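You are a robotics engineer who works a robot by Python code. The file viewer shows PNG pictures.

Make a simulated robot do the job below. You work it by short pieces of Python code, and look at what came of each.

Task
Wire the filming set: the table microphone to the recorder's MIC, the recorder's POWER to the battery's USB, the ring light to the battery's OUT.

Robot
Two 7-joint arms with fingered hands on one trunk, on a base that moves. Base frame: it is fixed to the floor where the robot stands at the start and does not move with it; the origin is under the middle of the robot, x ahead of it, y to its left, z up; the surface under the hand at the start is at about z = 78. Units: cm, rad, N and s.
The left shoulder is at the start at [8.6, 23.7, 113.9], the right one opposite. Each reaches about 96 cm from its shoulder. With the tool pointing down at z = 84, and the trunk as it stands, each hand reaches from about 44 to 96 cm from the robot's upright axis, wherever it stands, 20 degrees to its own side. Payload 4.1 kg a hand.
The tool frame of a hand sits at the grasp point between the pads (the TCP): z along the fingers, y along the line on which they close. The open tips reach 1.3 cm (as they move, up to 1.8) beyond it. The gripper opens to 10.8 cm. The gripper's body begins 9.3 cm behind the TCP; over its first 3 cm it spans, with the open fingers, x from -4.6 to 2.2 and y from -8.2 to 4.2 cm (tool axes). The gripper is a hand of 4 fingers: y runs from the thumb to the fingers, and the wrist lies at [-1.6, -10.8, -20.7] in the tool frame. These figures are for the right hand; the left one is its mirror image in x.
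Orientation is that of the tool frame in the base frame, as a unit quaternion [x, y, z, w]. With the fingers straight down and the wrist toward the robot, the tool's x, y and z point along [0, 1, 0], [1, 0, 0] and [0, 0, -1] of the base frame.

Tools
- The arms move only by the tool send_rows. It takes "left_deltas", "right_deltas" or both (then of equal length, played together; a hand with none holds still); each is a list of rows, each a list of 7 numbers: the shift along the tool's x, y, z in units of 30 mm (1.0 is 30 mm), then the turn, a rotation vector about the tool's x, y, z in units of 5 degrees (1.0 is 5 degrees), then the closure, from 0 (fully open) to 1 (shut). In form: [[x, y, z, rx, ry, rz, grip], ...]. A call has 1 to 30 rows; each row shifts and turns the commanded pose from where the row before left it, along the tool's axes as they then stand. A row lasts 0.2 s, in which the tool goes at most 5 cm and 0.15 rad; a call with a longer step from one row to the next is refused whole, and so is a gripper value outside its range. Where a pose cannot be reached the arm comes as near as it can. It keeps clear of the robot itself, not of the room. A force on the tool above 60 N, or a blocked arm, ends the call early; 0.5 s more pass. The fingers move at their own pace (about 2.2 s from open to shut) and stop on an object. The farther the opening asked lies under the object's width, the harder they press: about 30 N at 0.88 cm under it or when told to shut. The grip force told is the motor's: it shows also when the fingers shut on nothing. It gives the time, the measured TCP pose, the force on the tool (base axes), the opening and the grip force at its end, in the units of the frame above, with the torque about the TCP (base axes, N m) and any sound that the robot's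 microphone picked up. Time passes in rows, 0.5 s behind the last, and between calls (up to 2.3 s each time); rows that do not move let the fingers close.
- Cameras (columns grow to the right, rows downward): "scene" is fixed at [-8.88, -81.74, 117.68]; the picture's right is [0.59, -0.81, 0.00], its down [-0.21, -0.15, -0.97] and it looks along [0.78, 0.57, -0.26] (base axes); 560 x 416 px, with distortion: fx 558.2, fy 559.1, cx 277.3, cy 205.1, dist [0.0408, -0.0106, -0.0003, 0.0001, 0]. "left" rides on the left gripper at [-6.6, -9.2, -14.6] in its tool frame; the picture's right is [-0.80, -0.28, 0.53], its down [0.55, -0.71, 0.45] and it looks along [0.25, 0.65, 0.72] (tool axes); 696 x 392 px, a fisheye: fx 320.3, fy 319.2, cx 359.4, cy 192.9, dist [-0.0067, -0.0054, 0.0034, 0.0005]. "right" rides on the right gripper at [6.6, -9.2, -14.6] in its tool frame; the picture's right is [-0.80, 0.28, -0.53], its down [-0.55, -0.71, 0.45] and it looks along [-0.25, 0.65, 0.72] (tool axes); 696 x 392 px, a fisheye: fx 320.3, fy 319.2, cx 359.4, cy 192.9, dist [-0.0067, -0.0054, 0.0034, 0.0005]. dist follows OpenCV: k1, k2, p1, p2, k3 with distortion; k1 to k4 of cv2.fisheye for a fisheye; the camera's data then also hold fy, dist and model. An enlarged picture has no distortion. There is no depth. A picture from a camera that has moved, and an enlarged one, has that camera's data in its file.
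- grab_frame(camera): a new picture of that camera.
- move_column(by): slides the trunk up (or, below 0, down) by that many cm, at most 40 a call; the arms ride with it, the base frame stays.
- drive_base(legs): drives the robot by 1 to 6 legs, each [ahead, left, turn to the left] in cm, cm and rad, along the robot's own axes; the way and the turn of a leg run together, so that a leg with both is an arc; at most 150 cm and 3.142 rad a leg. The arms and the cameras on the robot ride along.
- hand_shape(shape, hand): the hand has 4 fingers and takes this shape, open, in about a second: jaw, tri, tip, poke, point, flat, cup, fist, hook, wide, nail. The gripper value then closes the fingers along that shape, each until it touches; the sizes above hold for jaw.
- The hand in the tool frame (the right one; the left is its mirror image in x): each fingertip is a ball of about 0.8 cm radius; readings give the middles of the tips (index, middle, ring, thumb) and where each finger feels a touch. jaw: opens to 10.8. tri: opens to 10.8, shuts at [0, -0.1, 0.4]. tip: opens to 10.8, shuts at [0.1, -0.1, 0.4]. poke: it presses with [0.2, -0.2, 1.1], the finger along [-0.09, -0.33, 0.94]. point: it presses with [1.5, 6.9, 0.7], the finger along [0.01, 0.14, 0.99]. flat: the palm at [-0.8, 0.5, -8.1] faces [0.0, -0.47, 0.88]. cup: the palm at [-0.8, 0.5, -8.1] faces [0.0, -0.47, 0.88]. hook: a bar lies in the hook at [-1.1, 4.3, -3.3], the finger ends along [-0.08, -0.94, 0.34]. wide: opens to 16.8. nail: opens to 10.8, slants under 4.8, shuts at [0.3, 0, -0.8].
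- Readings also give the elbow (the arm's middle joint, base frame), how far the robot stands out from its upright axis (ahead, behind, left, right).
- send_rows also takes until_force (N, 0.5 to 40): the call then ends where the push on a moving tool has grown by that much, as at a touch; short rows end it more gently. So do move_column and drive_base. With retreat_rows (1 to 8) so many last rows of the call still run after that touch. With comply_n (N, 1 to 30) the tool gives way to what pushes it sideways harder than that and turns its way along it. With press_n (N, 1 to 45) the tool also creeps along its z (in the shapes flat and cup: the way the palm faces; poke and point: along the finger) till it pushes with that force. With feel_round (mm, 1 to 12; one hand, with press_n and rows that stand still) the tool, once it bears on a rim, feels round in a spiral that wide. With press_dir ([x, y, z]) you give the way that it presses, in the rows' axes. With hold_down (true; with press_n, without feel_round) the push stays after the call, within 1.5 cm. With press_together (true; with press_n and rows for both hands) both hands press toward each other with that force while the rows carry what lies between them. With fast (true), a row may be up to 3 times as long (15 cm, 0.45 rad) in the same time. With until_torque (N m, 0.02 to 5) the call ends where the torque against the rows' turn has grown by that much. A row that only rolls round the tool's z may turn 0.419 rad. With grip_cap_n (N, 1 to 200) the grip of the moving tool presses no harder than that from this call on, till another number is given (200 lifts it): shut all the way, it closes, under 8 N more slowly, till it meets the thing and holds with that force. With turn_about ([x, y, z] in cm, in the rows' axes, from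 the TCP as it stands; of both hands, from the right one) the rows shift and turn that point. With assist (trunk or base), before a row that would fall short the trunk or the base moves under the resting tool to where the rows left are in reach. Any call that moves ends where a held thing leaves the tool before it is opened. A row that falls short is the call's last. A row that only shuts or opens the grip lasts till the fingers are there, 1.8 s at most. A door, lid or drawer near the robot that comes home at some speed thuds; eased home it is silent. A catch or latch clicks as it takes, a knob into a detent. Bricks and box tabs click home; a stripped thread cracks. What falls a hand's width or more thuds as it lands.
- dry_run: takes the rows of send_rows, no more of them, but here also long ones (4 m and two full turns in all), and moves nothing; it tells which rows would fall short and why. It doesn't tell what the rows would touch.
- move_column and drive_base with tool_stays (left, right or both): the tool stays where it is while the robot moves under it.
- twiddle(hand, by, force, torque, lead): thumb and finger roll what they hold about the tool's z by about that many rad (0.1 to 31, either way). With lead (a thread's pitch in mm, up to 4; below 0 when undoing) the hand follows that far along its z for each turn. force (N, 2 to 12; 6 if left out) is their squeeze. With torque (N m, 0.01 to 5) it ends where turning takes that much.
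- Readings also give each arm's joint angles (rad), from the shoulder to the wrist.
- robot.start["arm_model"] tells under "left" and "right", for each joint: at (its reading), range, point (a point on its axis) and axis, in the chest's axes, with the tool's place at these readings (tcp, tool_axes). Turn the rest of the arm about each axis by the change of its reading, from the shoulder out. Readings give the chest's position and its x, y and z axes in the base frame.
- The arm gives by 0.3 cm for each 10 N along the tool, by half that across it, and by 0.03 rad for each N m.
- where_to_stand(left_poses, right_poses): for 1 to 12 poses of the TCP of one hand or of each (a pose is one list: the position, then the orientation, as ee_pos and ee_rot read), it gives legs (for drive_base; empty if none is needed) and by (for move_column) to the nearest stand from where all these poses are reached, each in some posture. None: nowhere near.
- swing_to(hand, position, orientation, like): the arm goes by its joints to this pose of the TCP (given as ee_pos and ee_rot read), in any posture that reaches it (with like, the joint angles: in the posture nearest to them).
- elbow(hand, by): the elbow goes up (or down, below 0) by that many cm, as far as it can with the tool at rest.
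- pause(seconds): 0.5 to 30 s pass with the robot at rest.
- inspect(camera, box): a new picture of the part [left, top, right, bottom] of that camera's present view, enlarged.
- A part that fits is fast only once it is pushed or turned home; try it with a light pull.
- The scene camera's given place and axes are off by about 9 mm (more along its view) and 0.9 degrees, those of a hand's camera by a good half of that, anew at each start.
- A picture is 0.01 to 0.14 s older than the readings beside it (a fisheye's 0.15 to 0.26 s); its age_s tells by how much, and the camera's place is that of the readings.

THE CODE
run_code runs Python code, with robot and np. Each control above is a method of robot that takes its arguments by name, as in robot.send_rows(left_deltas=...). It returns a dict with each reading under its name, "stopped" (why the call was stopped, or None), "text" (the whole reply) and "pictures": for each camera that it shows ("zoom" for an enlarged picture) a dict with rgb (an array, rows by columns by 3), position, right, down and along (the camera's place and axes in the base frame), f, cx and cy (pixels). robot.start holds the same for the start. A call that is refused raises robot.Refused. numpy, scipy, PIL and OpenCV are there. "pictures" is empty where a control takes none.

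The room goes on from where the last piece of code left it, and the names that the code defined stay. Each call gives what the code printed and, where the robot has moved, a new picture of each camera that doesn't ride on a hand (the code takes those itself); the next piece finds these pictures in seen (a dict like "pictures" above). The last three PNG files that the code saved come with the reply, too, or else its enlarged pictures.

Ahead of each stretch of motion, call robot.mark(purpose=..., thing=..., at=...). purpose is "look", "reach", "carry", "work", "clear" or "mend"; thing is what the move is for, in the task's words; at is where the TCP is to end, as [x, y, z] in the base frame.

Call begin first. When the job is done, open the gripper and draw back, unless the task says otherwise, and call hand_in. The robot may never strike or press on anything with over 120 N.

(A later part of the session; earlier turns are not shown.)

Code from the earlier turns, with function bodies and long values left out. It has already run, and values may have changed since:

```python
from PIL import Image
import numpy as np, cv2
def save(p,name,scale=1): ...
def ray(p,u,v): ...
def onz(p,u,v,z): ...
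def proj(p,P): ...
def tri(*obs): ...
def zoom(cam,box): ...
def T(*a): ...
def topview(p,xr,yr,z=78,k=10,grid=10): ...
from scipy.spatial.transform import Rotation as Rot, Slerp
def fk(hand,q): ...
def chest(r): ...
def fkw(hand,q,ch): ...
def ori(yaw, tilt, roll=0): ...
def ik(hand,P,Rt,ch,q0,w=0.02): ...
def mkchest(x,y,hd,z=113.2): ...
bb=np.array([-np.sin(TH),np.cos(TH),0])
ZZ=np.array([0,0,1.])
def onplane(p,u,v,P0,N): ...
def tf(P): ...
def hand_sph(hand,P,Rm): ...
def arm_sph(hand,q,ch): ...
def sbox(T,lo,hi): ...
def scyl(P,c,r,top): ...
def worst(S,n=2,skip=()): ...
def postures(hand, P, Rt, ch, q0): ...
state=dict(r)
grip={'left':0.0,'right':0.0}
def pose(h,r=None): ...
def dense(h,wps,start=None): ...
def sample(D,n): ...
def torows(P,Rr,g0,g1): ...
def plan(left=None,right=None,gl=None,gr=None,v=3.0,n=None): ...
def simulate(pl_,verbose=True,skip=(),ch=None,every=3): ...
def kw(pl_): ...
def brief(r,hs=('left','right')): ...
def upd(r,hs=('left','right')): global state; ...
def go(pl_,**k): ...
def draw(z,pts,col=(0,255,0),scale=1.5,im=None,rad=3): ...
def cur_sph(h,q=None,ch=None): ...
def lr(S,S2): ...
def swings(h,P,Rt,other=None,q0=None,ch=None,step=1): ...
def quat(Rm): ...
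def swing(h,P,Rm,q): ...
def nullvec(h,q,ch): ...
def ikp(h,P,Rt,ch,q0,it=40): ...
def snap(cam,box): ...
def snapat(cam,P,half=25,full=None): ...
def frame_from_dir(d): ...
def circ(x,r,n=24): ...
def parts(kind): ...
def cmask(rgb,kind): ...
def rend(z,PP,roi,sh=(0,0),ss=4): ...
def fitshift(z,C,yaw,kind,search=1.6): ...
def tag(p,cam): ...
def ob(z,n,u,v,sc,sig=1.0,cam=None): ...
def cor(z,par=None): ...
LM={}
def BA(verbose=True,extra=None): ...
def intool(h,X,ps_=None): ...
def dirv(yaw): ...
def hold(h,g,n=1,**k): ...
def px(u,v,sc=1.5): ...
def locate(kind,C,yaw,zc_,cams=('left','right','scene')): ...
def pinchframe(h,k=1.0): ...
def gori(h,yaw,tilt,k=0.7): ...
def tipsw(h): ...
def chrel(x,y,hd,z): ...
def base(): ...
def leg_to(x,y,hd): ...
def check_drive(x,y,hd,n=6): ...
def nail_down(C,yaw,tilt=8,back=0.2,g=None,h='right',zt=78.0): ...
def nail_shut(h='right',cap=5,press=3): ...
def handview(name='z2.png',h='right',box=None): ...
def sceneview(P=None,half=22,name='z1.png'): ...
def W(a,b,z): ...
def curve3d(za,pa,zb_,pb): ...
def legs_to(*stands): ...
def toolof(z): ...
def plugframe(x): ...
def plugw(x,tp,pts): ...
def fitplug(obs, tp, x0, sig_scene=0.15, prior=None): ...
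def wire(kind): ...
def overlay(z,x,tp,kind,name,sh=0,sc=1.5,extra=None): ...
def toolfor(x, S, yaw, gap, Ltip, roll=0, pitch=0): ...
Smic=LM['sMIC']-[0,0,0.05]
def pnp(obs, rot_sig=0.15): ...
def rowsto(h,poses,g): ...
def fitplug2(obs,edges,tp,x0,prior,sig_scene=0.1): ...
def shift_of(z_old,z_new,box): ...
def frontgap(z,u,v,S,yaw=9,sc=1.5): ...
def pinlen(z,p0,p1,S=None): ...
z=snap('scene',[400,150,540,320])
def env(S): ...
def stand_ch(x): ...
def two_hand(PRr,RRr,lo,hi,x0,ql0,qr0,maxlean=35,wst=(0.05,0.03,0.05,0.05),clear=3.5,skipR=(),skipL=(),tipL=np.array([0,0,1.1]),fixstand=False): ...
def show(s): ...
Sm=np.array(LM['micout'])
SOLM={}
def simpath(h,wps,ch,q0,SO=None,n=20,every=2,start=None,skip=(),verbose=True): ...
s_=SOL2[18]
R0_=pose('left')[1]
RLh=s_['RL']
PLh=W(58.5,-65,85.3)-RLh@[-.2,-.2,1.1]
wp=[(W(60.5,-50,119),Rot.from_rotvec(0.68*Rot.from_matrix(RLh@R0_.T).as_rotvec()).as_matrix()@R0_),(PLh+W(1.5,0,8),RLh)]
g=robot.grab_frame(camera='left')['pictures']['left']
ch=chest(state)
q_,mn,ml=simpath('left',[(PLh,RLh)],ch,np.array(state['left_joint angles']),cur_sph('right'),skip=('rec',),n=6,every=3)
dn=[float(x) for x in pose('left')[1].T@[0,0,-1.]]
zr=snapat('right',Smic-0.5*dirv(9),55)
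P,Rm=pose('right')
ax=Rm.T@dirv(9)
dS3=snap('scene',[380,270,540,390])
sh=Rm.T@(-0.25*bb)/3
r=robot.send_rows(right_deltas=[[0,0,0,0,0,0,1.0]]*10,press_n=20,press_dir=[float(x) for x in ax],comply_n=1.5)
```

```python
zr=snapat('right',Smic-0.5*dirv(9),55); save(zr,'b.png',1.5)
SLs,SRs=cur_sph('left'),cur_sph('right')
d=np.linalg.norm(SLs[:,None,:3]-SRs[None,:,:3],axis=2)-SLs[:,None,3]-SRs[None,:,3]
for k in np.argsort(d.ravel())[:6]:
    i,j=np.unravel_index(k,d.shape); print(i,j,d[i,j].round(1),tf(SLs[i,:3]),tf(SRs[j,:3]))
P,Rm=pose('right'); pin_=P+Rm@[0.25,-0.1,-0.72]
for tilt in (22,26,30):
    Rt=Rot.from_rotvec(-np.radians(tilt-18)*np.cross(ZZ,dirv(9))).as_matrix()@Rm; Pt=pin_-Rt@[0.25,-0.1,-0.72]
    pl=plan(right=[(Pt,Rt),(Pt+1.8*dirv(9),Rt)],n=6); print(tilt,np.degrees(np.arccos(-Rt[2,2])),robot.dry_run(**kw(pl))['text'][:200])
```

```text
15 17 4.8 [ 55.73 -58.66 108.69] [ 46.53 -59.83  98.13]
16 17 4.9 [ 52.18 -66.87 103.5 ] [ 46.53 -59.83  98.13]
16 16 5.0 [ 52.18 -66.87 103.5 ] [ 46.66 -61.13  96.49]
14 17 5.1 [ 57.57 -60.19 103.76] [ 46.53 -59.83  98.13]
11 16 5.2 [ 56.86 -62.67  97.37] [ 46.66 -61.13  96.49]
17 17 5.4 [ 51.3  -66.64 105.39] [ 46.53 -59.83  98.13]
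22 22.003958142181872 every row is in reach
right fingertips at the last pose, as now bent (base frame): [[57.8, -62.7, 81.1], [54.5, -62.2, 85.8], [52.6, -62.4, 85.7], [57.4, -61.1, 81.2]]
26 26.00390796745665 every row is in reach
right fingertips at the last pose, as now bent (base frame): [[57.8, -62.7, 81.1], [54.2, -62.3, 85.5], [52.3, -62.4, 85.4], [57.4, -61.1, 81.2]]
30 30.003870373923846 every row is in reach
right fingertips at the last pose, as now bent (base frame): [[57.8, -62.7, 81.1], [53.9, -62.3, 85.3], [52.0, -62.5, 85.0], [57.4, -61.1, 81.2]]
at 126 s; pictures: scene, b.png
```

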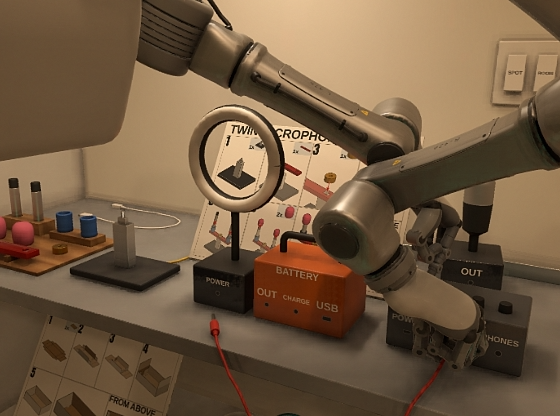

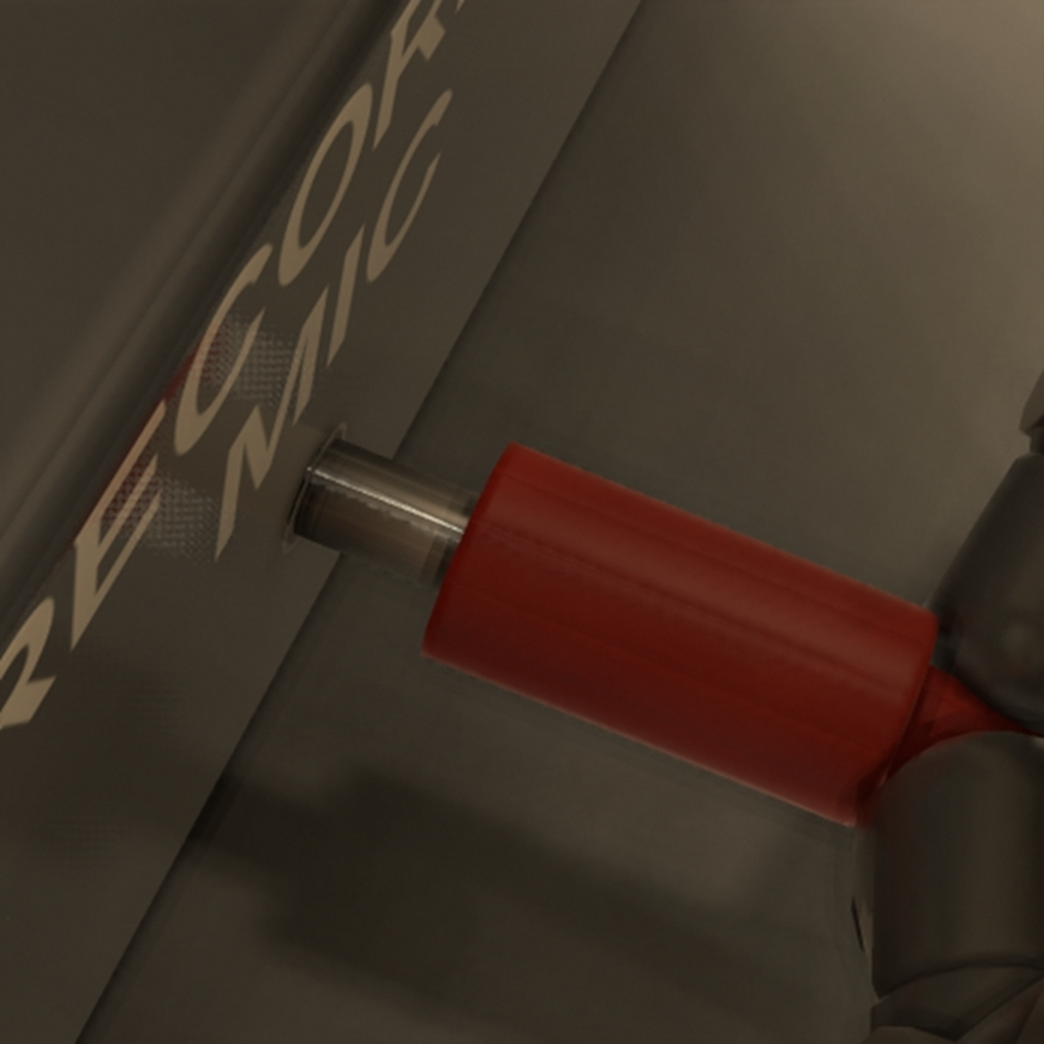

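```python
P,Rm=pose('right'); pin_=P+Rm@[0.25,-0.1,-0.72]
Rt=Rot.from_rotvec(-np.radians(7)*np.cross(ZZ,dirv(9))).as_matrix()@Rm; Pt=pin_-Rt@[0.25,-0.1,-0.72]
go(plan(right=[(Pt,Rt)],n=4))
zr=snapat('right',Smic-0.5*dirv(9),55); save(zr,'a.png',1.5)
P,Rm=pose('right'); ax=Rm.T@dirv(9)
r=robot.send_rows(right_deltas=[[0,0,0,0,0,0,1.0]]*10,press_n=20,press_dir=[float(x) for x in ax],comply_n=1.5); upd(r)
print(tf(np.array(r.get('right_mean force',[0,0,0.]))),tf(np.array(r['right_contact_force'])))
zr=snapat('right',Smic-0.5*dirv(9),55); save(zr,'b.png',1.5)
print(tf(pose('right')[0]), [tf(t) for t in tipsw('right')])
print(shift_of(dS3,snap('scene',[380,270,540,390]),(440,235,490,320)))
```

```text
t 127.1 stopped None base [0.17, -43.41, 0.146] chest z 131.47 out [74.1, 28.9, 31.9, 51.1]
right pos [55.52, -62.43, 80.35] rot [0.973, 0.08, 0.218, -0.016] F [-7.3, 0.3, -0.1] T [-0.05, -0.05, 0.01] w 0.26 gf 8.0 
   tips [0.26, 0.68, -0.74] [0.25, -1.03, -0.86] elb [44.58, -80.34, 118.11] q [0.993, 0.764, -1.627, 1.763, -2.581, 1.679, 0.005]
  >> left_touch: [[-0.69, -0.61, 1.01], -, -, -]
  >> right_touch: [[0.35, 0.21, -0.72], -, -, [0.29, -0.37, -0.5]]
  >> right joints allow a turn about the tool's z of: [0.175, -1.047]
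  >> stops so far: 2
  err right [-0.12  0.01  0.01] [ 0.01 -0.24  0.22]
t 129.6 stopped None base [0.16, -43.41, 0.145] chest z 131.41 out [74.1, 28.9, 31.8, 50.8]
left pos [68.61, -54.88, 86.08] rot [0.792, 0.595, -0.124, -0.056] F [5.3, -1.0, 17.1] T [-0.1, 0.18, 0.0] w 0.05 gf 0.1 
   tips [-0.35, -0.86, -0.02] [-0.66, -0.39, -4.43] elb [41.55, -26.92, 121.47] q [1.382, -0.047, -1.738, 0.874, 1.3, -0.74, 1.014]
right pos [56.78, -62.26, 80.34] rot [0.973, 0.08, 0.216, -0.016] F [-17.5, -2.7, -0.1] T [0.02, -0.05, 0.04] w 0.31 gf 8.2 
   tips [0.26, 0.68, -0.74] [0.25, -1.03, -0.86] elb [44.37, -80.06, 118.12] q [1.004, 0.757, -1.62, 1.728, -2.569, 1.662, -0.021]
  >> left_mean force: [4.1, -0.61, 17.64]
  >> left_touch: [[-0.76, -0.71, 0.78], -, -, -]
  >> right_mean force: [-12.94, -0.76, 0.22]
  >> right_touch: [[0.35, 0.22, -0.63], -, -, [0.48, -0.5, -0.31]]
  >> right joints allow a turn about the tool's z of: [0.0, -1.047]
  >> heard: snap
  >> stops so far: 2
[-12.9    1.27   0.22] [-17.71   0.07  -0.1 ]
[ 46.34 -70.38  80.34] [array([ 46.27, -71.05,  81.12]), array([ 42.86, -70.1 ,  85.65]), array([ 40.86, -69.86,  85.52]), array([ 46.2 , -69.34,  81.22])]
(np.int64(2), np.int64(-1), 0.97)
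at 130 s; pictures: scene, a.png, b.png
```

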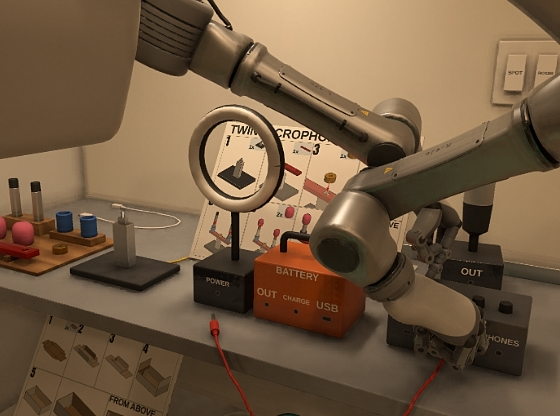

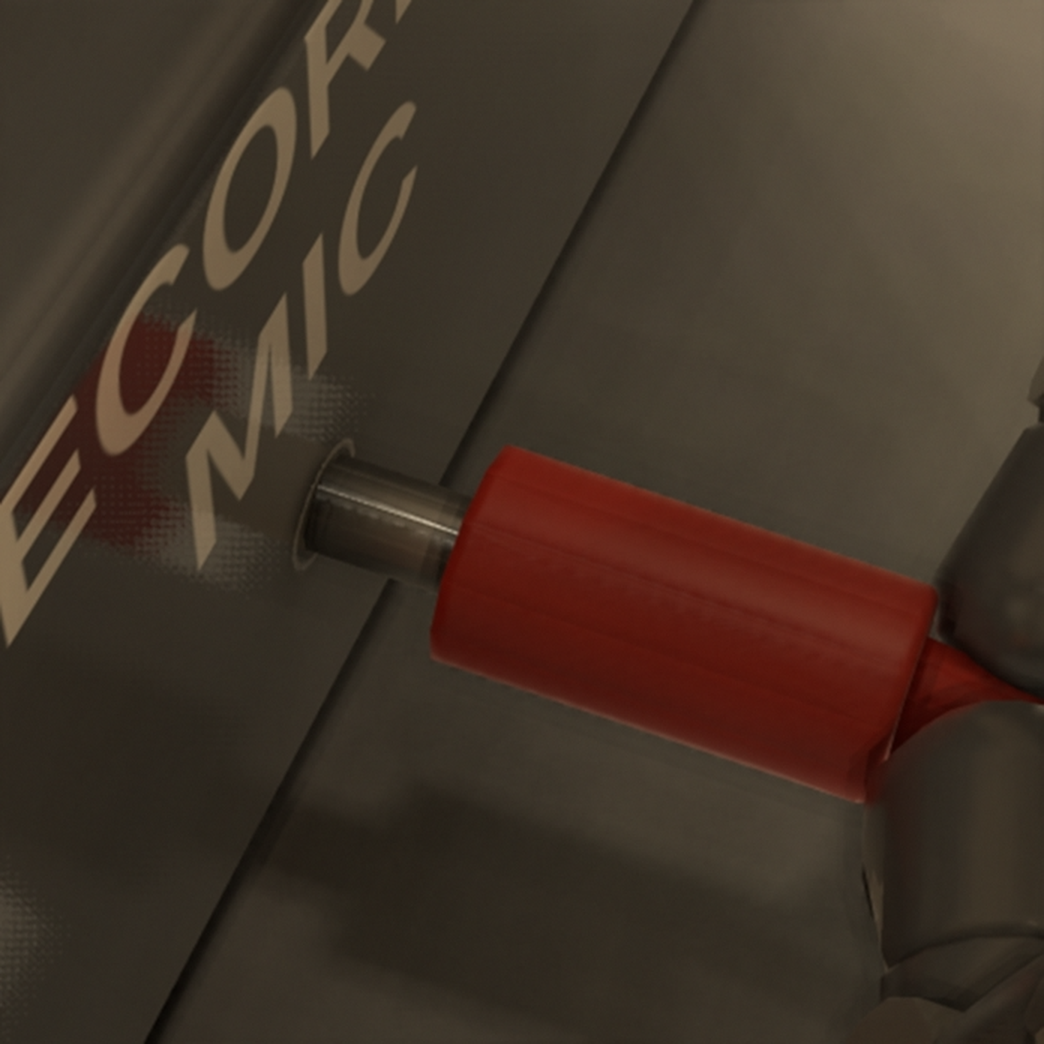

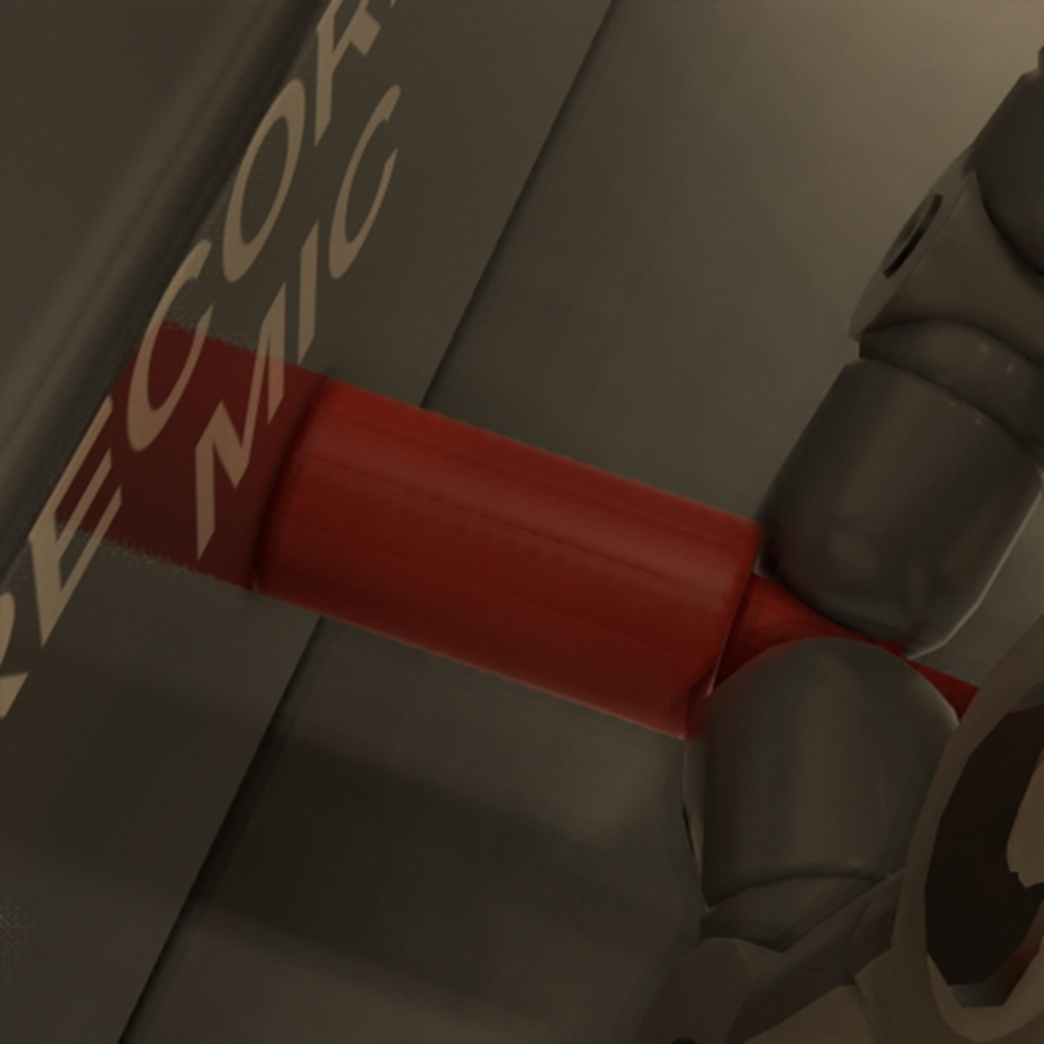

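```python
P,Rm=pose('right'); ax=Rm.T@dirv(9)
r=robot.send_rows(right_deltas=[[*map(float,-ax*0.1/3),0,0,0,1.0]]*8,until_force=21); upd(r,('right',))
print(tf(np.array(r['right_contact_force'])))
zr=snapat('right',Smic-0.5*dirv(9),55); save(zr,'b.png',1.5)
print(tf(pose('right')[0]))
```

```text
t 132.4 stopped None base [0.17, -43.4, 0.146] chest z 131.49 out [73.9, 28.9, 31.9, 50.8]
right pos [56.7, -62.13, 80.36] rot [0.973, 0.08, 0.216, -0.016] F [1.5, -0.1, 0.8] T [-0.01, 0.01, -0.03] w 0.22 gf 8.3 
   tips [0.32, 0.74, -0.74] [0.25, -1.03, -0.86] elb [44.29, -80.22, 118.3] q [1.004, 0.759, -1.621, 1.733, -2.569, 1.663, -0.016]
  >> left_touch: [[-0.61, -0.4, 0.92], -, -, -]
  >> right_touch: [[0.27, 0.29, -0.67], -, -, [0.21, -0.26, -0.65]]
  >> right joints allow a turn about the tool's z of: [0.0, -1.047]
  >> stops so far: 2
[ 1.47 -0.33  0.8 ]
[ 46.28 -70.23  80.36]
at 132 s; pictures: scene, b.png
```

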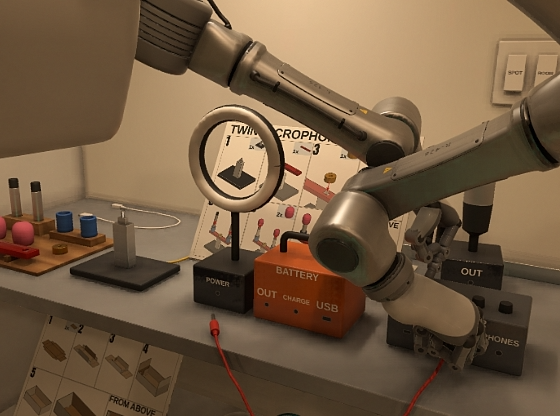

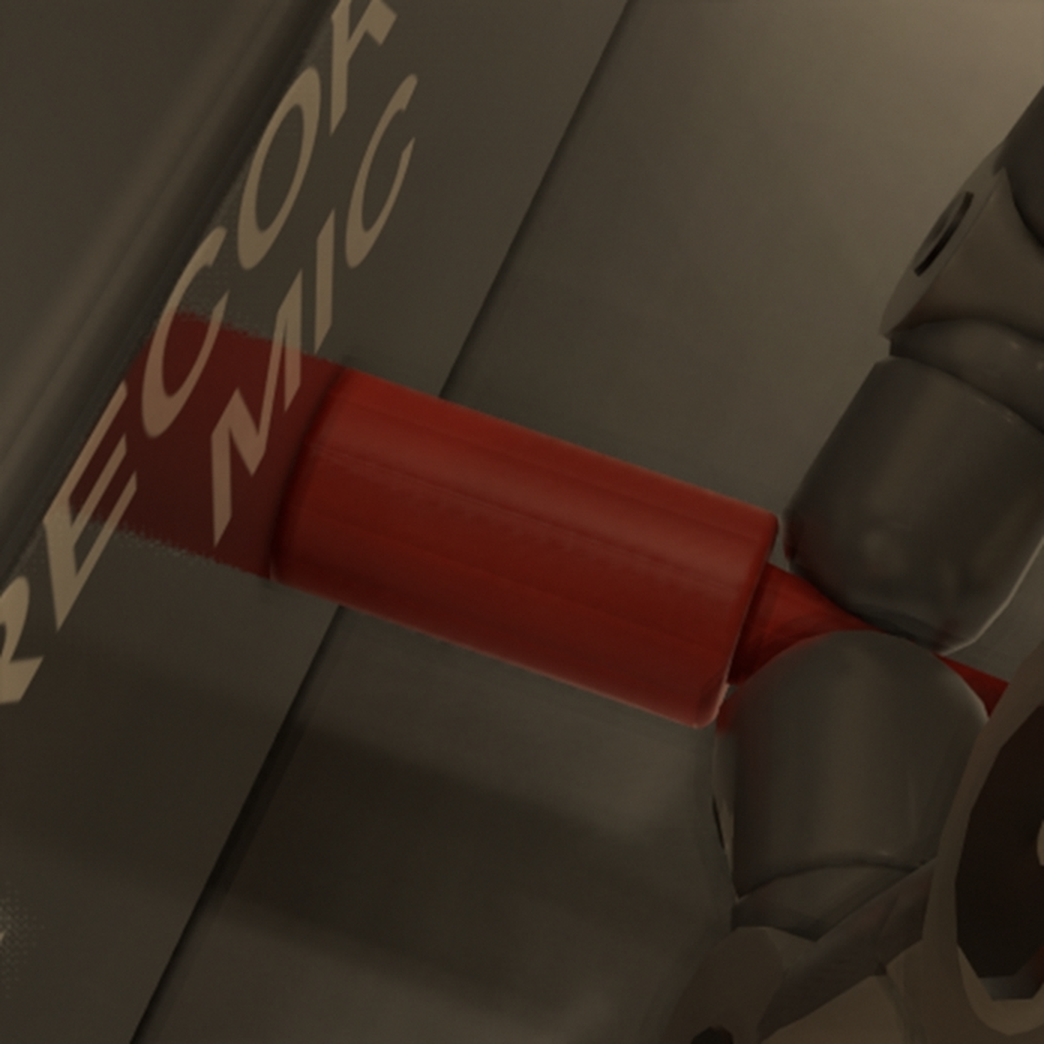

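```python
P,Rm=pose('right')
za=snapat('scene',P+Rm@[-1.5,1.5,-3],36); zb=snapat('left',P+Rm@[-1.5,1.5,-3],45)
pts=np.array([[-2.8,3,-2],[-1,3,-2],[-2.75,3,-3.5],[-2.75,-0.5,-4.2]])@Rm.T+P
Image.fromarray(draw(cor(za),np.r_[tipsw('right'),pts])).save('a.png'); Image.fromarray(draw(cor(zb),np.r_[tipsw('right'),pts])).save('b.png')
zc=snapat('scene',W(41,-37.75,78.7),30); Image.fromarray(draw(cor(zc),[W(41,-37.75,78.7)])).save('c.png')
print(state['right_fingertips'])
```

```text
[[0.32, 0.74, -0.74], [-0.91, -0.28, -6.28], [-2.77, -0.53, -7.01], [0.25, -1.03, -0.86]]
at 132 s; pictures: a.png, b.png, c.png
```

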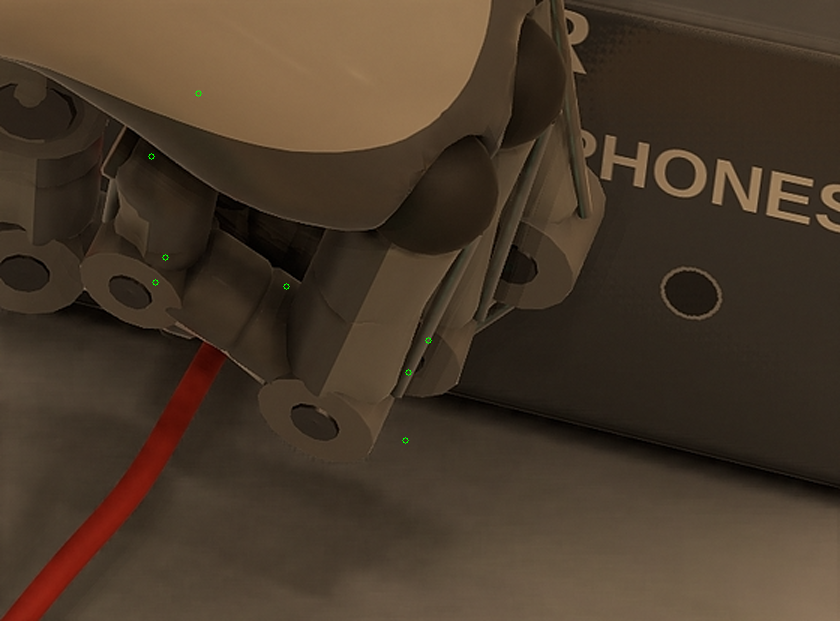

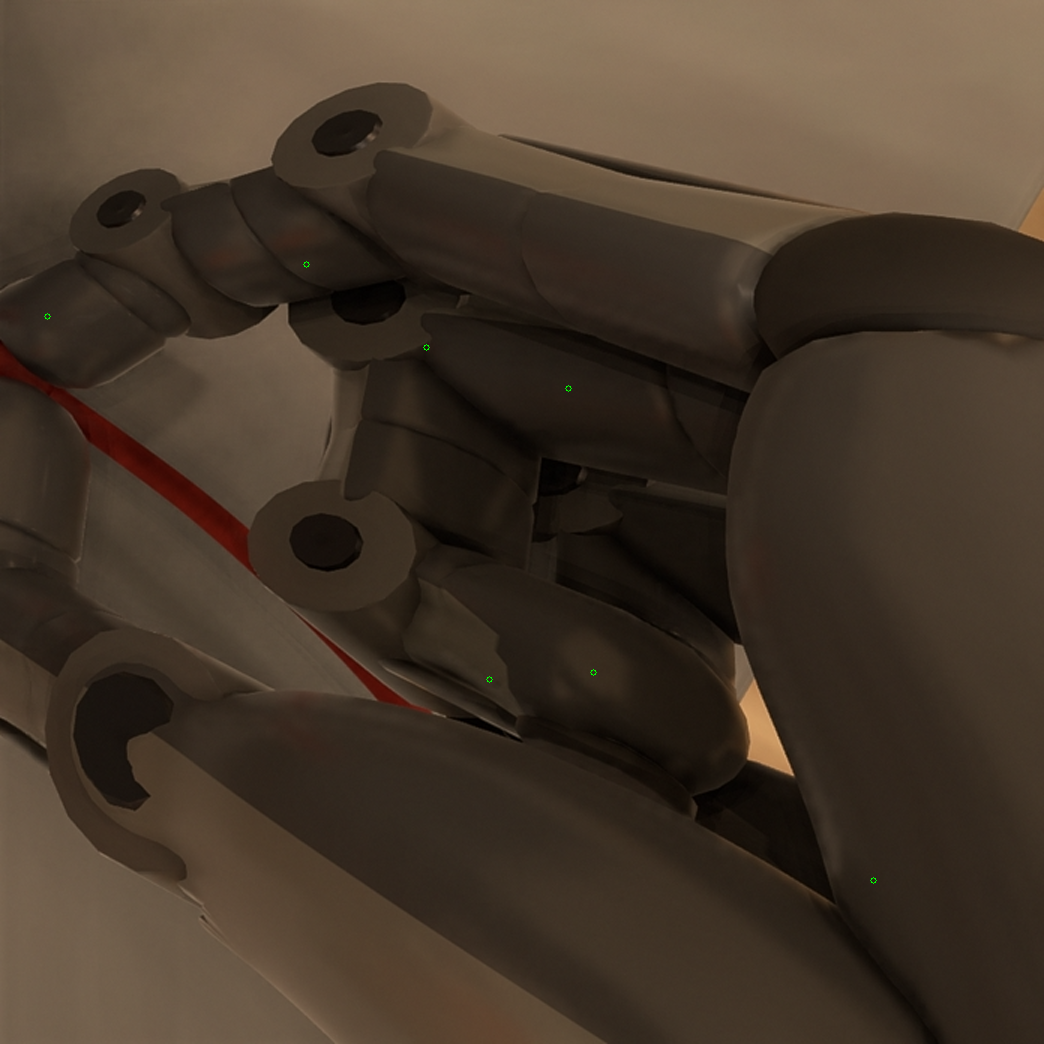

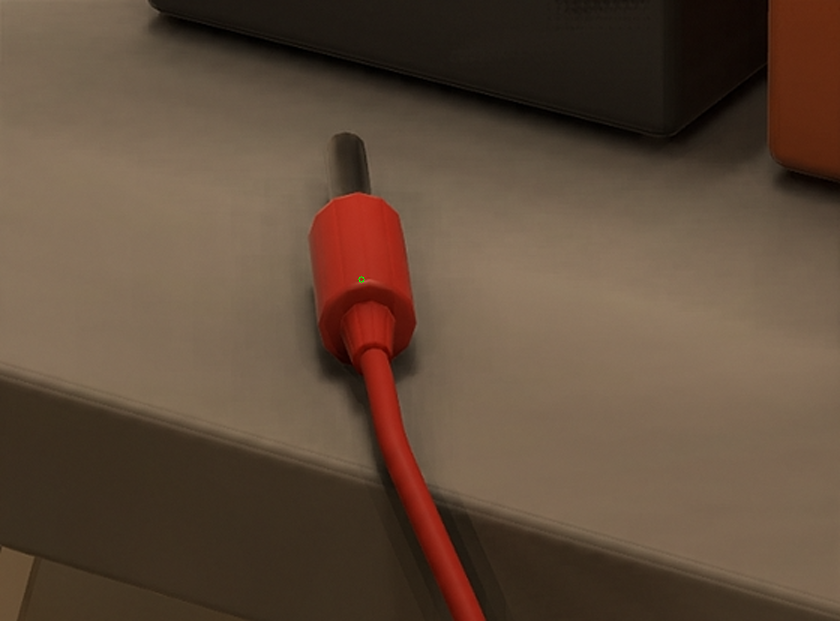

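```python
for uv,xx in (((314,422),-3.6),((130,292),-3.6),((520,268),-0.2)):
    X=onplane(cor(za),*px(*uv),P+Rm@[xx,0,0],Rm[:,0]); print(Rm.T@(X-P))
for uv,xx in (((368,300),-0.2),((326,541),-0.2),((347,132),1.3),((121,208),1.2)):
    X=onplane(cor(zb),*px(*uv),P+Rm@[xx,0,0],Rm[:,0]); print('L',Rm.T@(X-P))
rear=onz(cor(zc),*px(366,322),78.75); front=onz(cor(zc),*px(355,232),78.75); tip=onz(cor(zc),*px(346,148),78.75)
print(tf(rear),tf(front),tf(tip),np.degrees(np.arctan2(*(front-rear)[[1,0]])),np.degrees(np.arctan2(*(tip-rear)[[1,0]])))
```

```text
[-3.6   1.88 -3.01]
[-3.6  -0.66 -4.97]
[-0.2   4.11 -3.08]
L [-0.2   2.44 -3.64]
L [-0.2  -0.36 -4.53]
L [ 1.3   3.81 -3.96]
L [ 1.2   2.24 -1.86]
[ 39.84 -38.59  78.75] [ 42.1  -36.93  78.75] [ 44.36 -35.29  78.75] 45.40017300253049 45.207092213256324
at 132 s; pictures: none, as the robot has not moved
```

```python
Cr2=(rear+front)/2; Cr2[2]=78.75
ql0=np.array(state['left_joint angles']); qr0=np.array(state['right_joint angles'])
zm=snapat('scene',W(78.2,-68.7,97),30); Image.fromarray(draw(cor(zm),[W(78.2,-68.7,99.5),W(78.2,-68.7,97)])).save('a.png')
zl=snapat('left',W(76,-68.7,90),90); Image.fromarray(draw(cor(zl),[W(78.2,-68.7,99.5),LM['micout'],LM['micFL'],LM['micFR']])).save('b.png')
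fing=np.array([0.09,-0.33,0.94]); tipL=np.array([-.2,-.2,1.1])
for tilt,roll in ((18,6),(18,10),(22,6)):
    Rt=ori(17.5,tilt,roll); Pm=Sm-1.9*dirv(17.5)-Rt@[0.3,0,-0.7]
    print('mic',tilt,roll,worst(hand_sph('right',Pm,Rt),4))
    SRh=hand_sph('right',Pm,Rt)
    for yw in (-20,0,20):
      for lean in (0,10,19):
        y_=dirv(9+yw); R1=np.stack([np.cross(y_,-ZZ),y_,-ZZ],1); RL_=R1@Rot.from_euler('x',-lean,degrees=True).as_matrix()
        PL_=W(78.2,-68.7,99.5)-RL_@tipL; S_=hand_sph('left',PL_,RL_)
        if tilt==18 and roll==6: print('   ',yw,lean,'finger',tf(RL_@fing),'LR',lr(S_,SRh),worst(S_,2,('mic',)),'wrist',tf(S_[15,:3]).round(0))
```

```text
mic 18 6 [(1.1, 'micbase', 0), (2.1, 'card', 17), (2.2, 'table', 0), (3.9, 'mic', 16)]
    -20 0 finger [-0.28  0.2  -0.94] LR 4.8 [(6.8, 'card', 6), (8.8, 'wall', 8)] wrist [ 69. -63. 121.]
    -20 10 finger [-0.12  0.14 -0.98] LR 4.2 [(6.6, 'card', 6), (9.8, 'wall', 7)] wrist [ 65. -62. 119.]
    -20 19 finger [ 0.03  0.09 -1.  ] LR 3.1 [(6.4, 'card', 6), (10.6, 'wall', 7)] wrist [ 63. -61. 117.]
    0 0 finger [-0.33  0.09 -0.94] LR 5.3 [(6.9, 'card', 6), (8.9, 'wall', 1)] wrist [ 68. -67. 121.]
    0 10 finger [-0.16  0.09 -0.98] LR 4.8 [(6.8, 'card', 7), (9.8, 'wall', 1)] wrist [ 64. -67. 119.]
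    0 19 finger [-0.01  0.09 -1.  ] LR 3.7 [(6.8, 'card', 7), (10.6, 'wall', 1)] wrist [ 61. -67. 117.]
    20 0 finger [-0.34 -0.03 -0.94] LR 5.8 [(5.8, 'card', 7), (9.0, 'wall', 1)] wrist [ 68. -71. 121.]
    20 10 finger [-0.18  0.03 -0.98] LR 5.4 [(6.1, 'card', 7), (9.9, 'wall', 1)] wrist [ 64. -72. 119.]
    20 19 finger [-0.04  0.08 -1.  ] LR 5.1 [(6.4, 'card', 7), (10.7, 'wall', 1)] wrist [ 61. -73. 117.]
mic 18 10 [(1.1, 'micbase', 0), (2.0, 'table', 0), (3.0, 'card', 17), (3.0, 'mic', 16)]
mic 22 6 [(1.2, 'micbase', 0), (2.2, 'table', 0), (2.8, 'card', 16), (3.5, 'rec', 12)]
at 132 s; pictures: a.png, b.png
```

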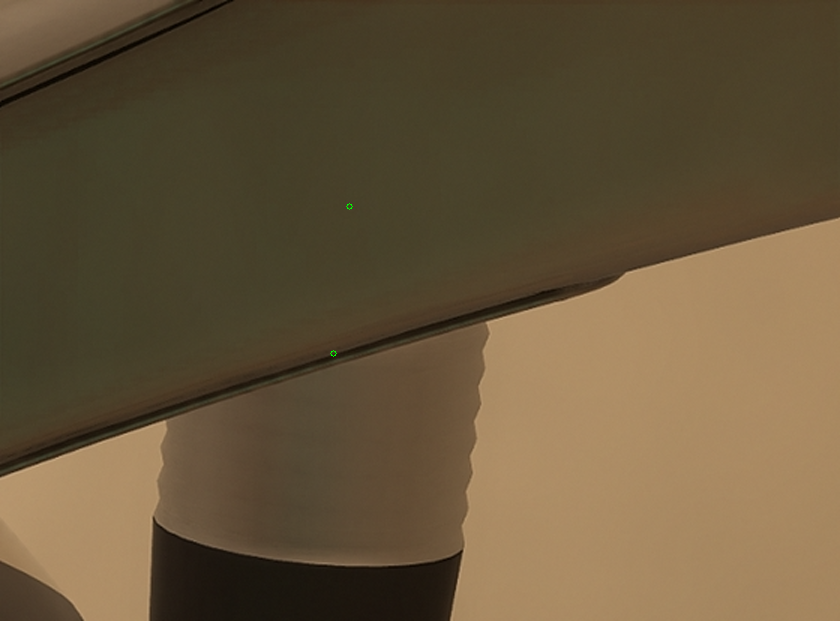

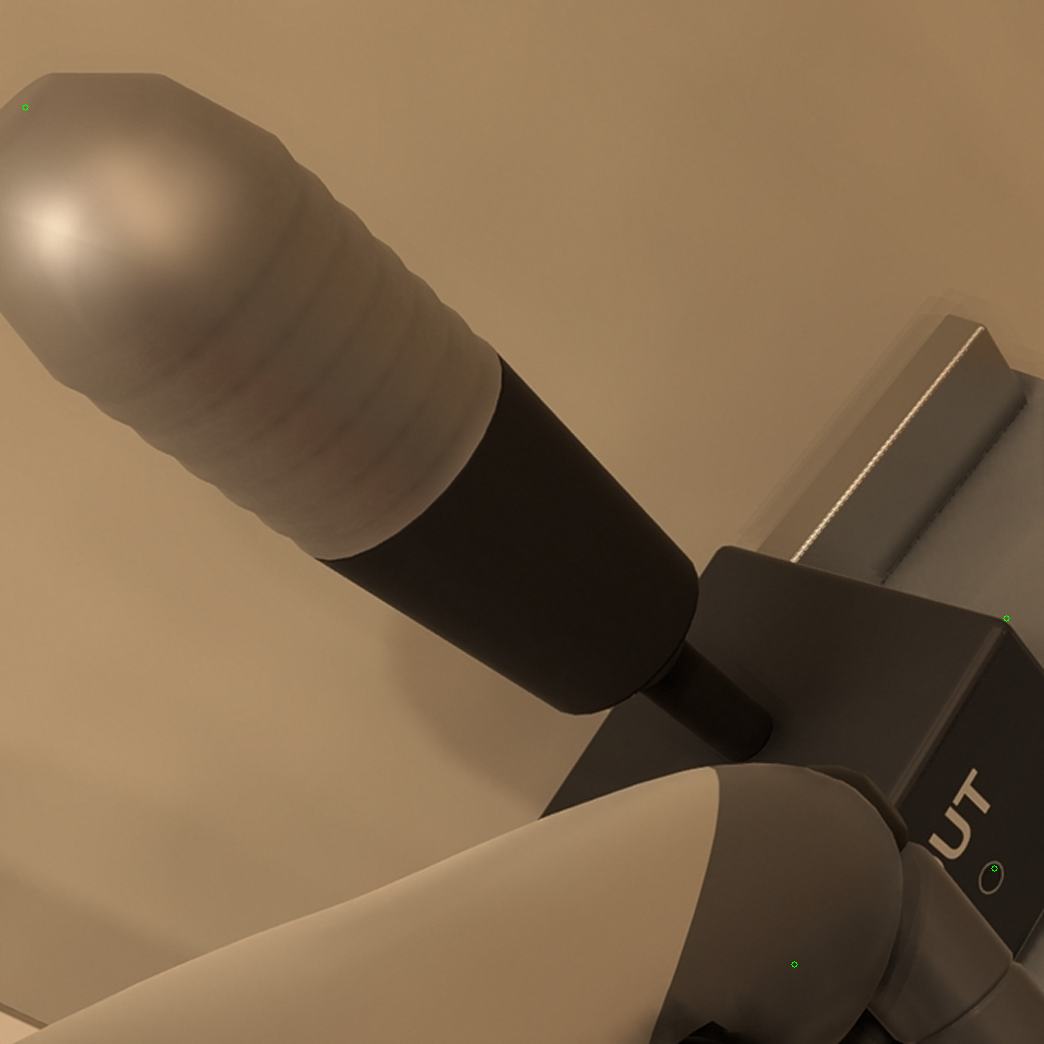

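```python
apex,e=tri((cor(z),*px(528,77)),(cor(zl),*px(58,236))); print(tf(apex),e)
print('stem',tf(onz(cor(zl),*px(748,735),84.6)),tf(onz(cor(z),*px(504,366),84.6)), 'BR',tf(onz(cor(zl),*px(720,547),84.6)),'FR',tf(onz(cor(zl),*px(1006,627),84.6)))
ap=tf(apex)
Rt=ori(17.5,24,5); Pm=Sm-1.9*dirv(17.5)-Rt@[0.3,0,-0.7]
sv=two_hand(Pm,Rt,ap,ap,np.array([-3,-46,9,133]),ql0,qr0,clear=6,maxlean=20,tipL=tipL)
sM=sv(SOLM[(16,10)][0]['y']); show(sM); print('finger',tf(sM['RL']@fing))
Rg=ori(45.3,20); Pg=Cr2-0.5*dirv(45.3)-Rg@[0.12,0,-0.84]
for st in ([-6.6,-42.9,8.3,131.4],sM['y'][:4]):
    ch=stand_ch(st); q,e=ik('right',Pg,Rg,ch,qr0,w=0.2); S_=cur_sph('right',q,ch); print(np.round(st),q,e,tf(S_[22,:3]),tf(S_[15,:3]),worst(S_,3,('table',)))
```

```text
[ 82.13 -67.75  98.24] [0.48, 0.48]
stem [ 78.81 -68.38  84.6 ] [ 79.48 -68.48  84.6 ] BR [ 84.76 -72.28  84.6 ] FR [ 73.9  -73.91  84.6 ]
0.06 stand [  0. -49.   9. 132.] L [ 82.2 -67.6  99.4] lean 12 ytool [ 0.9 -0.4  0.2] LR 6.0 [(6.0, 'card', 1)] [(11.8, 'knobs', 8)] 
    ql [ 1.38 -0.05 -1.45  0.65  0.73 -0.7   1.02] elb [ 44. -39. 123.] qr [ 1.09  0.55 -1.5   1.11 -2.47  1.29 -0.47] elb [ 43. -83. 118.]
finger [-0.08  0.17 -0.98]
[ -7. -43.   8. 131.] [ 1.08  0.12 -1.69  1.51 -2.65  1.7  -0.29] 0.001663961501746031 [ 34.74 -62.83 112.82] [ 27.4  -34.33  96.83] [(4.6, 'bat', 1), (5.0, 'ringbase', 0), (9.1, 'handle', 1)]
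[  0. -49.   9. 132.] [ 1.03 -0.04 -1.7   1.48 -2.66  1.82 -0.22] 0.0021058021741079728 [ 38.92 -62.6  110.61] [ 27.4  -34.33  96.83] [(4.6, 'bat', 1), (5.0, 'ringbase', 0), (9.1, 'handle', 1)]
at 132 s; pictures: none, as the robot has not moved
```

```python
RLw=sM['RL']; PLw=W(69.5,-59.5,113.5)
PLc,RLc=pose('left'); PRc,RRc=pose('right')
wl=[(PLc+W(0.5,0.5,7),RLc),(W(64,-61.5,104),RLw),(PLw,RLw)]
Rg=ori(45.3,20); Pg=Cr2-0.5*dirv(45.3)-Rg@[0.12,0,-0.84]
wr=[(PRc+W(-1.5,0.5,4),RRc),(W(42,-55,87.5),ori(27,22)),(Pg+[0,0,5],Rg)]
pl=plan(left=wl,right=wr,gl=0.,gr=0.77,v=3.2)
for h in pl: pl[h]['rows']=[[0,0,0,0,0,0,pl[h]['g']]]*2+pl[h]['rows']
simulate(pl,skip=('table',)); d=robot.dry_run(**kw(pl)); print(len(pl['left']['rows']),d['text'][:400])
```

```text
0  l [ 69. -55.  86.] e0.0 elb[ 41. -28. 122.] [(0.9, 'rec', 0), (5.9, 'ring', 25)] r [ 57. -62.  80.] e0.0 elb[ 44. -80. 118.] [(2.6, 'rec', 0), (5.4, 'knobs', 0)] LR 5.4
3  l [ 69. -54.  92.] e0.0 elb[ 43. -25. 126.] [(6.9, 'rec', 0), (8.2, 'ring', 25)] r [ 54. -60.  86.] e0.0 elb[ 45. -80. 121.] [(5.3, 'rec', 0), (7.9, 'knobs', 0)] LR 8.4
6  l [ 70. -53.  99.] e0.0 elb[ 44. -20. 130.] [(10.5, 'card', 7), (10.5, 'mic', 1)] r [ 51. -51.  87.] e0.0 elb[ 47. -74. 120.] [(6.1, 'bat', 9), (6.6, 'rec', 0)] LR 8.0
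9  l [ 73. -51. 105.] e0.0 elb[ 44. -17. 132.] [(11.5, 'card', 7), (11.7, 'mic', 0)] r [ 49. -42.  87.] e0.0 elb[ 48. -66. 119.] [(4.8, 'bat', 0), (9.2, 'handle', 0)] LR 5.1
12  l [ 77. -48. 111.] e0.0 elb[ 44. -17. 136.] [(11.9, 'card', 0), (15.2, 'mic', 0)] r [ 47. -34.  84.] e0.0 elb[ 46. -59. 117.] [(4.7, 'bat', 1), (6.2, 'ringbase', 0)] LR 8.5
14  l [ 78. -48. 114.] e0.0 elb[ 44. -17. 137.] [(12.5, 'card', 0), (16.7, 'mic', 0)] r [ 46. -31.  83.] e0.0 elb[ 45. -57. 116.] [(4.6, 'bat', 1), (5.0, 'ringbase', 0)] LR 11.1
q end {'left': array([ 1.68,  0.33, -1.66,  1.34,  0.88, -0.89,  1.38]), 'right': array([ 1.17,  0.16, -1.65,  1.62, -2.57,  1.76, -0.29])}
16 every row is in reach
left fingertips at the last pose, as now bent (base frame): [[77.0, -48.2, 112.6], [76.5, -46.8, 117.8], [76.4, -45.1, 118.7], [76.2, -48.4, 117.0]]
right fingertips at the last pose, as now bent (base frame): [[46.8, -31.7, 83.7], [43.9, -33.1, 88.4], [42.4, -34.3, 88.5], [45.4, -30.5, 83.7]]
at 132 s; pictures: scene
```

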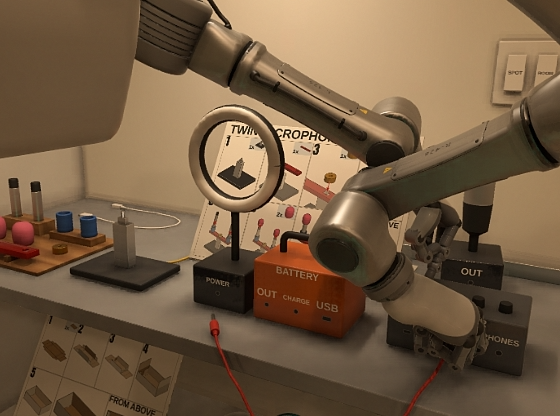

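```python
def both(pL,pR,dL=0,dR=0):
    out={}
    n=max(len(pL['left']['rows'])+dL,len(pR['right']['rows'])+dR)
    for h,p,dl in (('left',pL,dL),('right',pR,dR)):
        o=dict(p[h]); k=n-dl-len(o['rows']); z0=[[0,0,0,0,0,0,o['g']]]
        o['rows']=z0*dl+o['rows']+z0*k; idx=np.r_[np.zeros(dl,int),np.arange(len(o['P'])),np.full(k,len(o['P'])-1)].astype(int)
        o['P']=o['P'][idx]; o['R']=o['R'][idx]; out[h]=o
    return out
pl=both(plan(left=wl,gl=0.,n=11),plan(right=wr,gr=0.77,n=14),0,3)
simulate(pl,skip=('table',))
robot.mark(purpose='reach',thing='other red plug (for the microphone)',at=[float(x) for x in Pg])
go(pl)
hA=snapat('right',Cr2,45); zA=snapat('scene',Cr2+[0,0,2],32)
Image.fromarray(draw(cor(hA),np.r_[[Cr2+k*dirv(45.3) for k in (-1.4,0,1.4,4.3)]])).save('a.png'); Image.fromarray(draw(cor(zA),tipsw('right'))).save('b.png')
```

```text
0  l [ 69. -55.  86.] e0.0 elb[ 41. -28. 122.] [(0.9, 'rec', 0), (5.9, 'ring', 25)] r [ 57. -62.  80.] e0.0 elb[ 44. -80. 118.] [(2.6, 'rec', 0), (5.4, 'knobs', 0)] LR 5.4
3  l [ 69. -54.  94.] e0.0 elb[ 43. -24. 128.] [(9.0, 'rec', 0), (9.2, 'ring', 25)] r [ 57. -62.  80.] e0.0 elb[ 44. -80. 118.] [(2.6, 'rec', 0), (5.4, 'knobs', 0)] LR 7.8
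6  l [ 72. -52. 102.] e0.0 elb[ 44. -18. 130.] [(11.1, 'mic', 0), (11.2, 'card', 7)] r [ 54. -60.  86.] e0.0 elb[ 45. -80. 121.] [(5.3, 'rec', 0), (7.9, 'knobs', 0)] LR 8.5
9  l [ 76. -49. 111.] e0.0 elb[ 44. -16. 135.] [(11.8, 'card', 0), (14.7, 'mic', 0)] r [ 51. -51.  87.] e0.0 elb[ 47. -74. 120.] [(6.1, 'bat', 9), (6.6, 'rec', 0)] LR 13.9
12  l [ 78. -48. 114.] e0.0 elb[ 44. -17. 137.] [(12.5, 'card', 0), (16.7, 'mic', 0)] r [ 49. -42.  87.] e0.0 elb[ 48. -66. 119.] [(4.8, 'bat', 0), (9.2, 'handle', 0)] LR 12.0
15  l [ 78. -48. 114.] e0.0 elb[ 44. -17. 137.] [(12.5, 'card', 0), (16.7, 'mic', 0)] r [ 47. -34.  84.] e0.0 elb[ 46. -59. 117.] [(4.7, 'bat', 1), (6.2, 'ringbase', 0)] LR 10.6
17  l [ 78. -48. 114.] e0.0 elb[ 44. -17. 137.] [(12.5, 'card', 0), (16.7, 'mic', 0)] r [ 46. -31.  83.] e0.0 elb[ 45. -57. 116.] [(4.6, 'bat', 1), (5.0, 'ringbase', 0)] LR 11.1
q end {'left': array([ 1.68,  0.33, -1.64,  1.34,  0.87, -0.9 ,  1.38]), 'right': array([ 1.17,  0.16, -1.65,  1.62, -2.57,  1.76, -0.29])}
t 137.1 stopped None base [0.17, -43.41, 0.146] chest z 131.58 out [80.6, 28.9, 30.4, 31.2]
left pos [77.68, -47.94, 112.98] rot [0.776, 0.622, 0.077, 0.065] F [0.4, -0.2, 0.4] T [-0.01, 0.02, 0.0] w 0.05 gf 0.0 
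   tips [-0.3, 0.11, 0.26] [-0.58, -0.33, -4.46] elb [44.02, -16.32, 138.52] q [1.719, 0.346, -1.709, 1.395, 0.869, -0.883, 1.454]
right pos [46.34, -31.25, 82.83] rot [0.909, 0.377, 0.162, -0.068] F [0.1, 0.0, -0.7] T [-0.01, -0.01, -0.02] w 2.64 gf 0.0 
   tips [0.23, 2.02, -0.75] [0.02, -2.15, -0.85] elb [46.63, -53.34, 120.55] q [1.316, 0.112, -1.817, 1.609, -2.405, 1.66, -0.115]
  >> left joints allow a turn about the tool's z of: [0.524, -1.222]
  >> right joints allow a turn about the tool's z of: [4.712, -1.222]
  >> stops so far: 2
  err left [-0.27 -0.04 -0.52] [0.14 0.08 0.05]
  err right [ 0.19 -0.13 -0.09] [ 0.23 -0.11 -0.23]
at 137 s; pictures: scene, a.png, b.png
```

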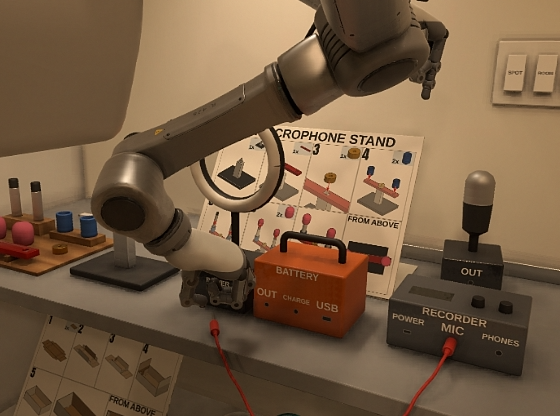

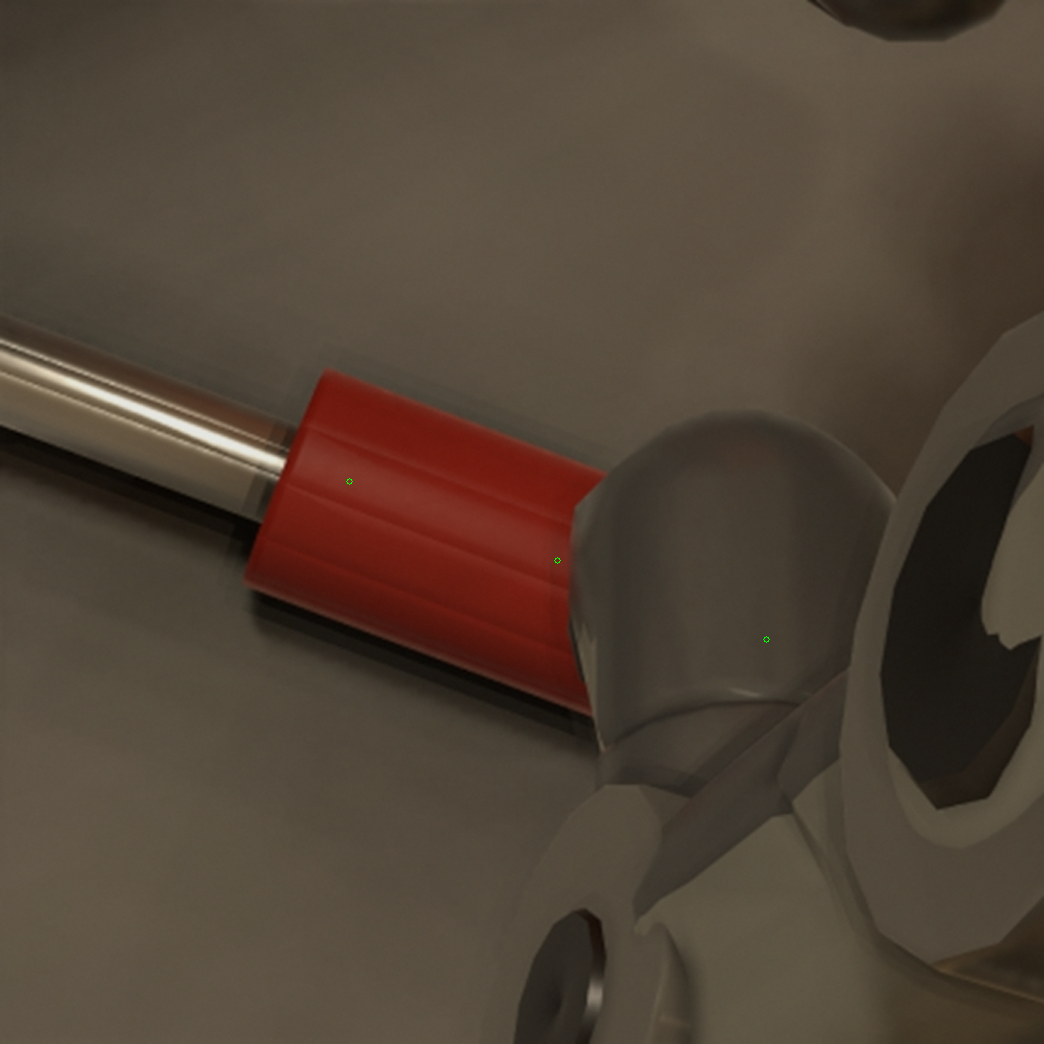

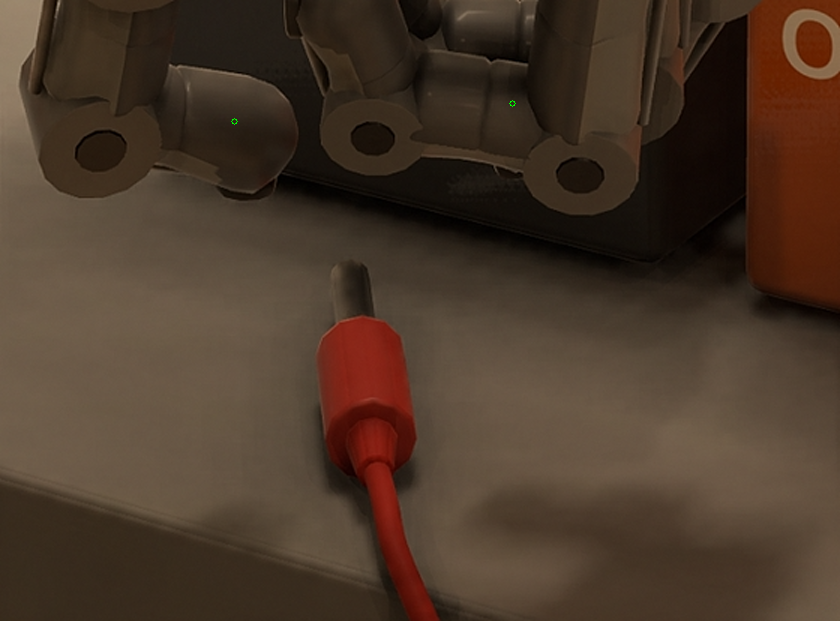

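```python
f1=onz(cor(hA),*px(286,477),78.75); p1=onz(cor(hA),*px(0,369),78.75)
print(tf(f1),np.degrees(np.arctan2(*(p1-f1)[[1,0]])), tri((cor(hA),*px(286,477)),(cor(zA),*px(360,352))))
refRec=snap('scene',[380,270,540,390]); refBat=snap('scene',[245,255,375,350]); refMic=snap('scene',[425,165,525,300])
save(refRec,'a.png',1.5); save(refBat,'b.png',1.5); save(refMic,'c.png',1.5)
```

```text
[ 42.33 -36.61  78.75] 45.39930146343156 (array([ 47.63, -29.61,  78.56]), [0.03, 0.03])
at 137 s; pictures: a.png, b.png, c.png
```

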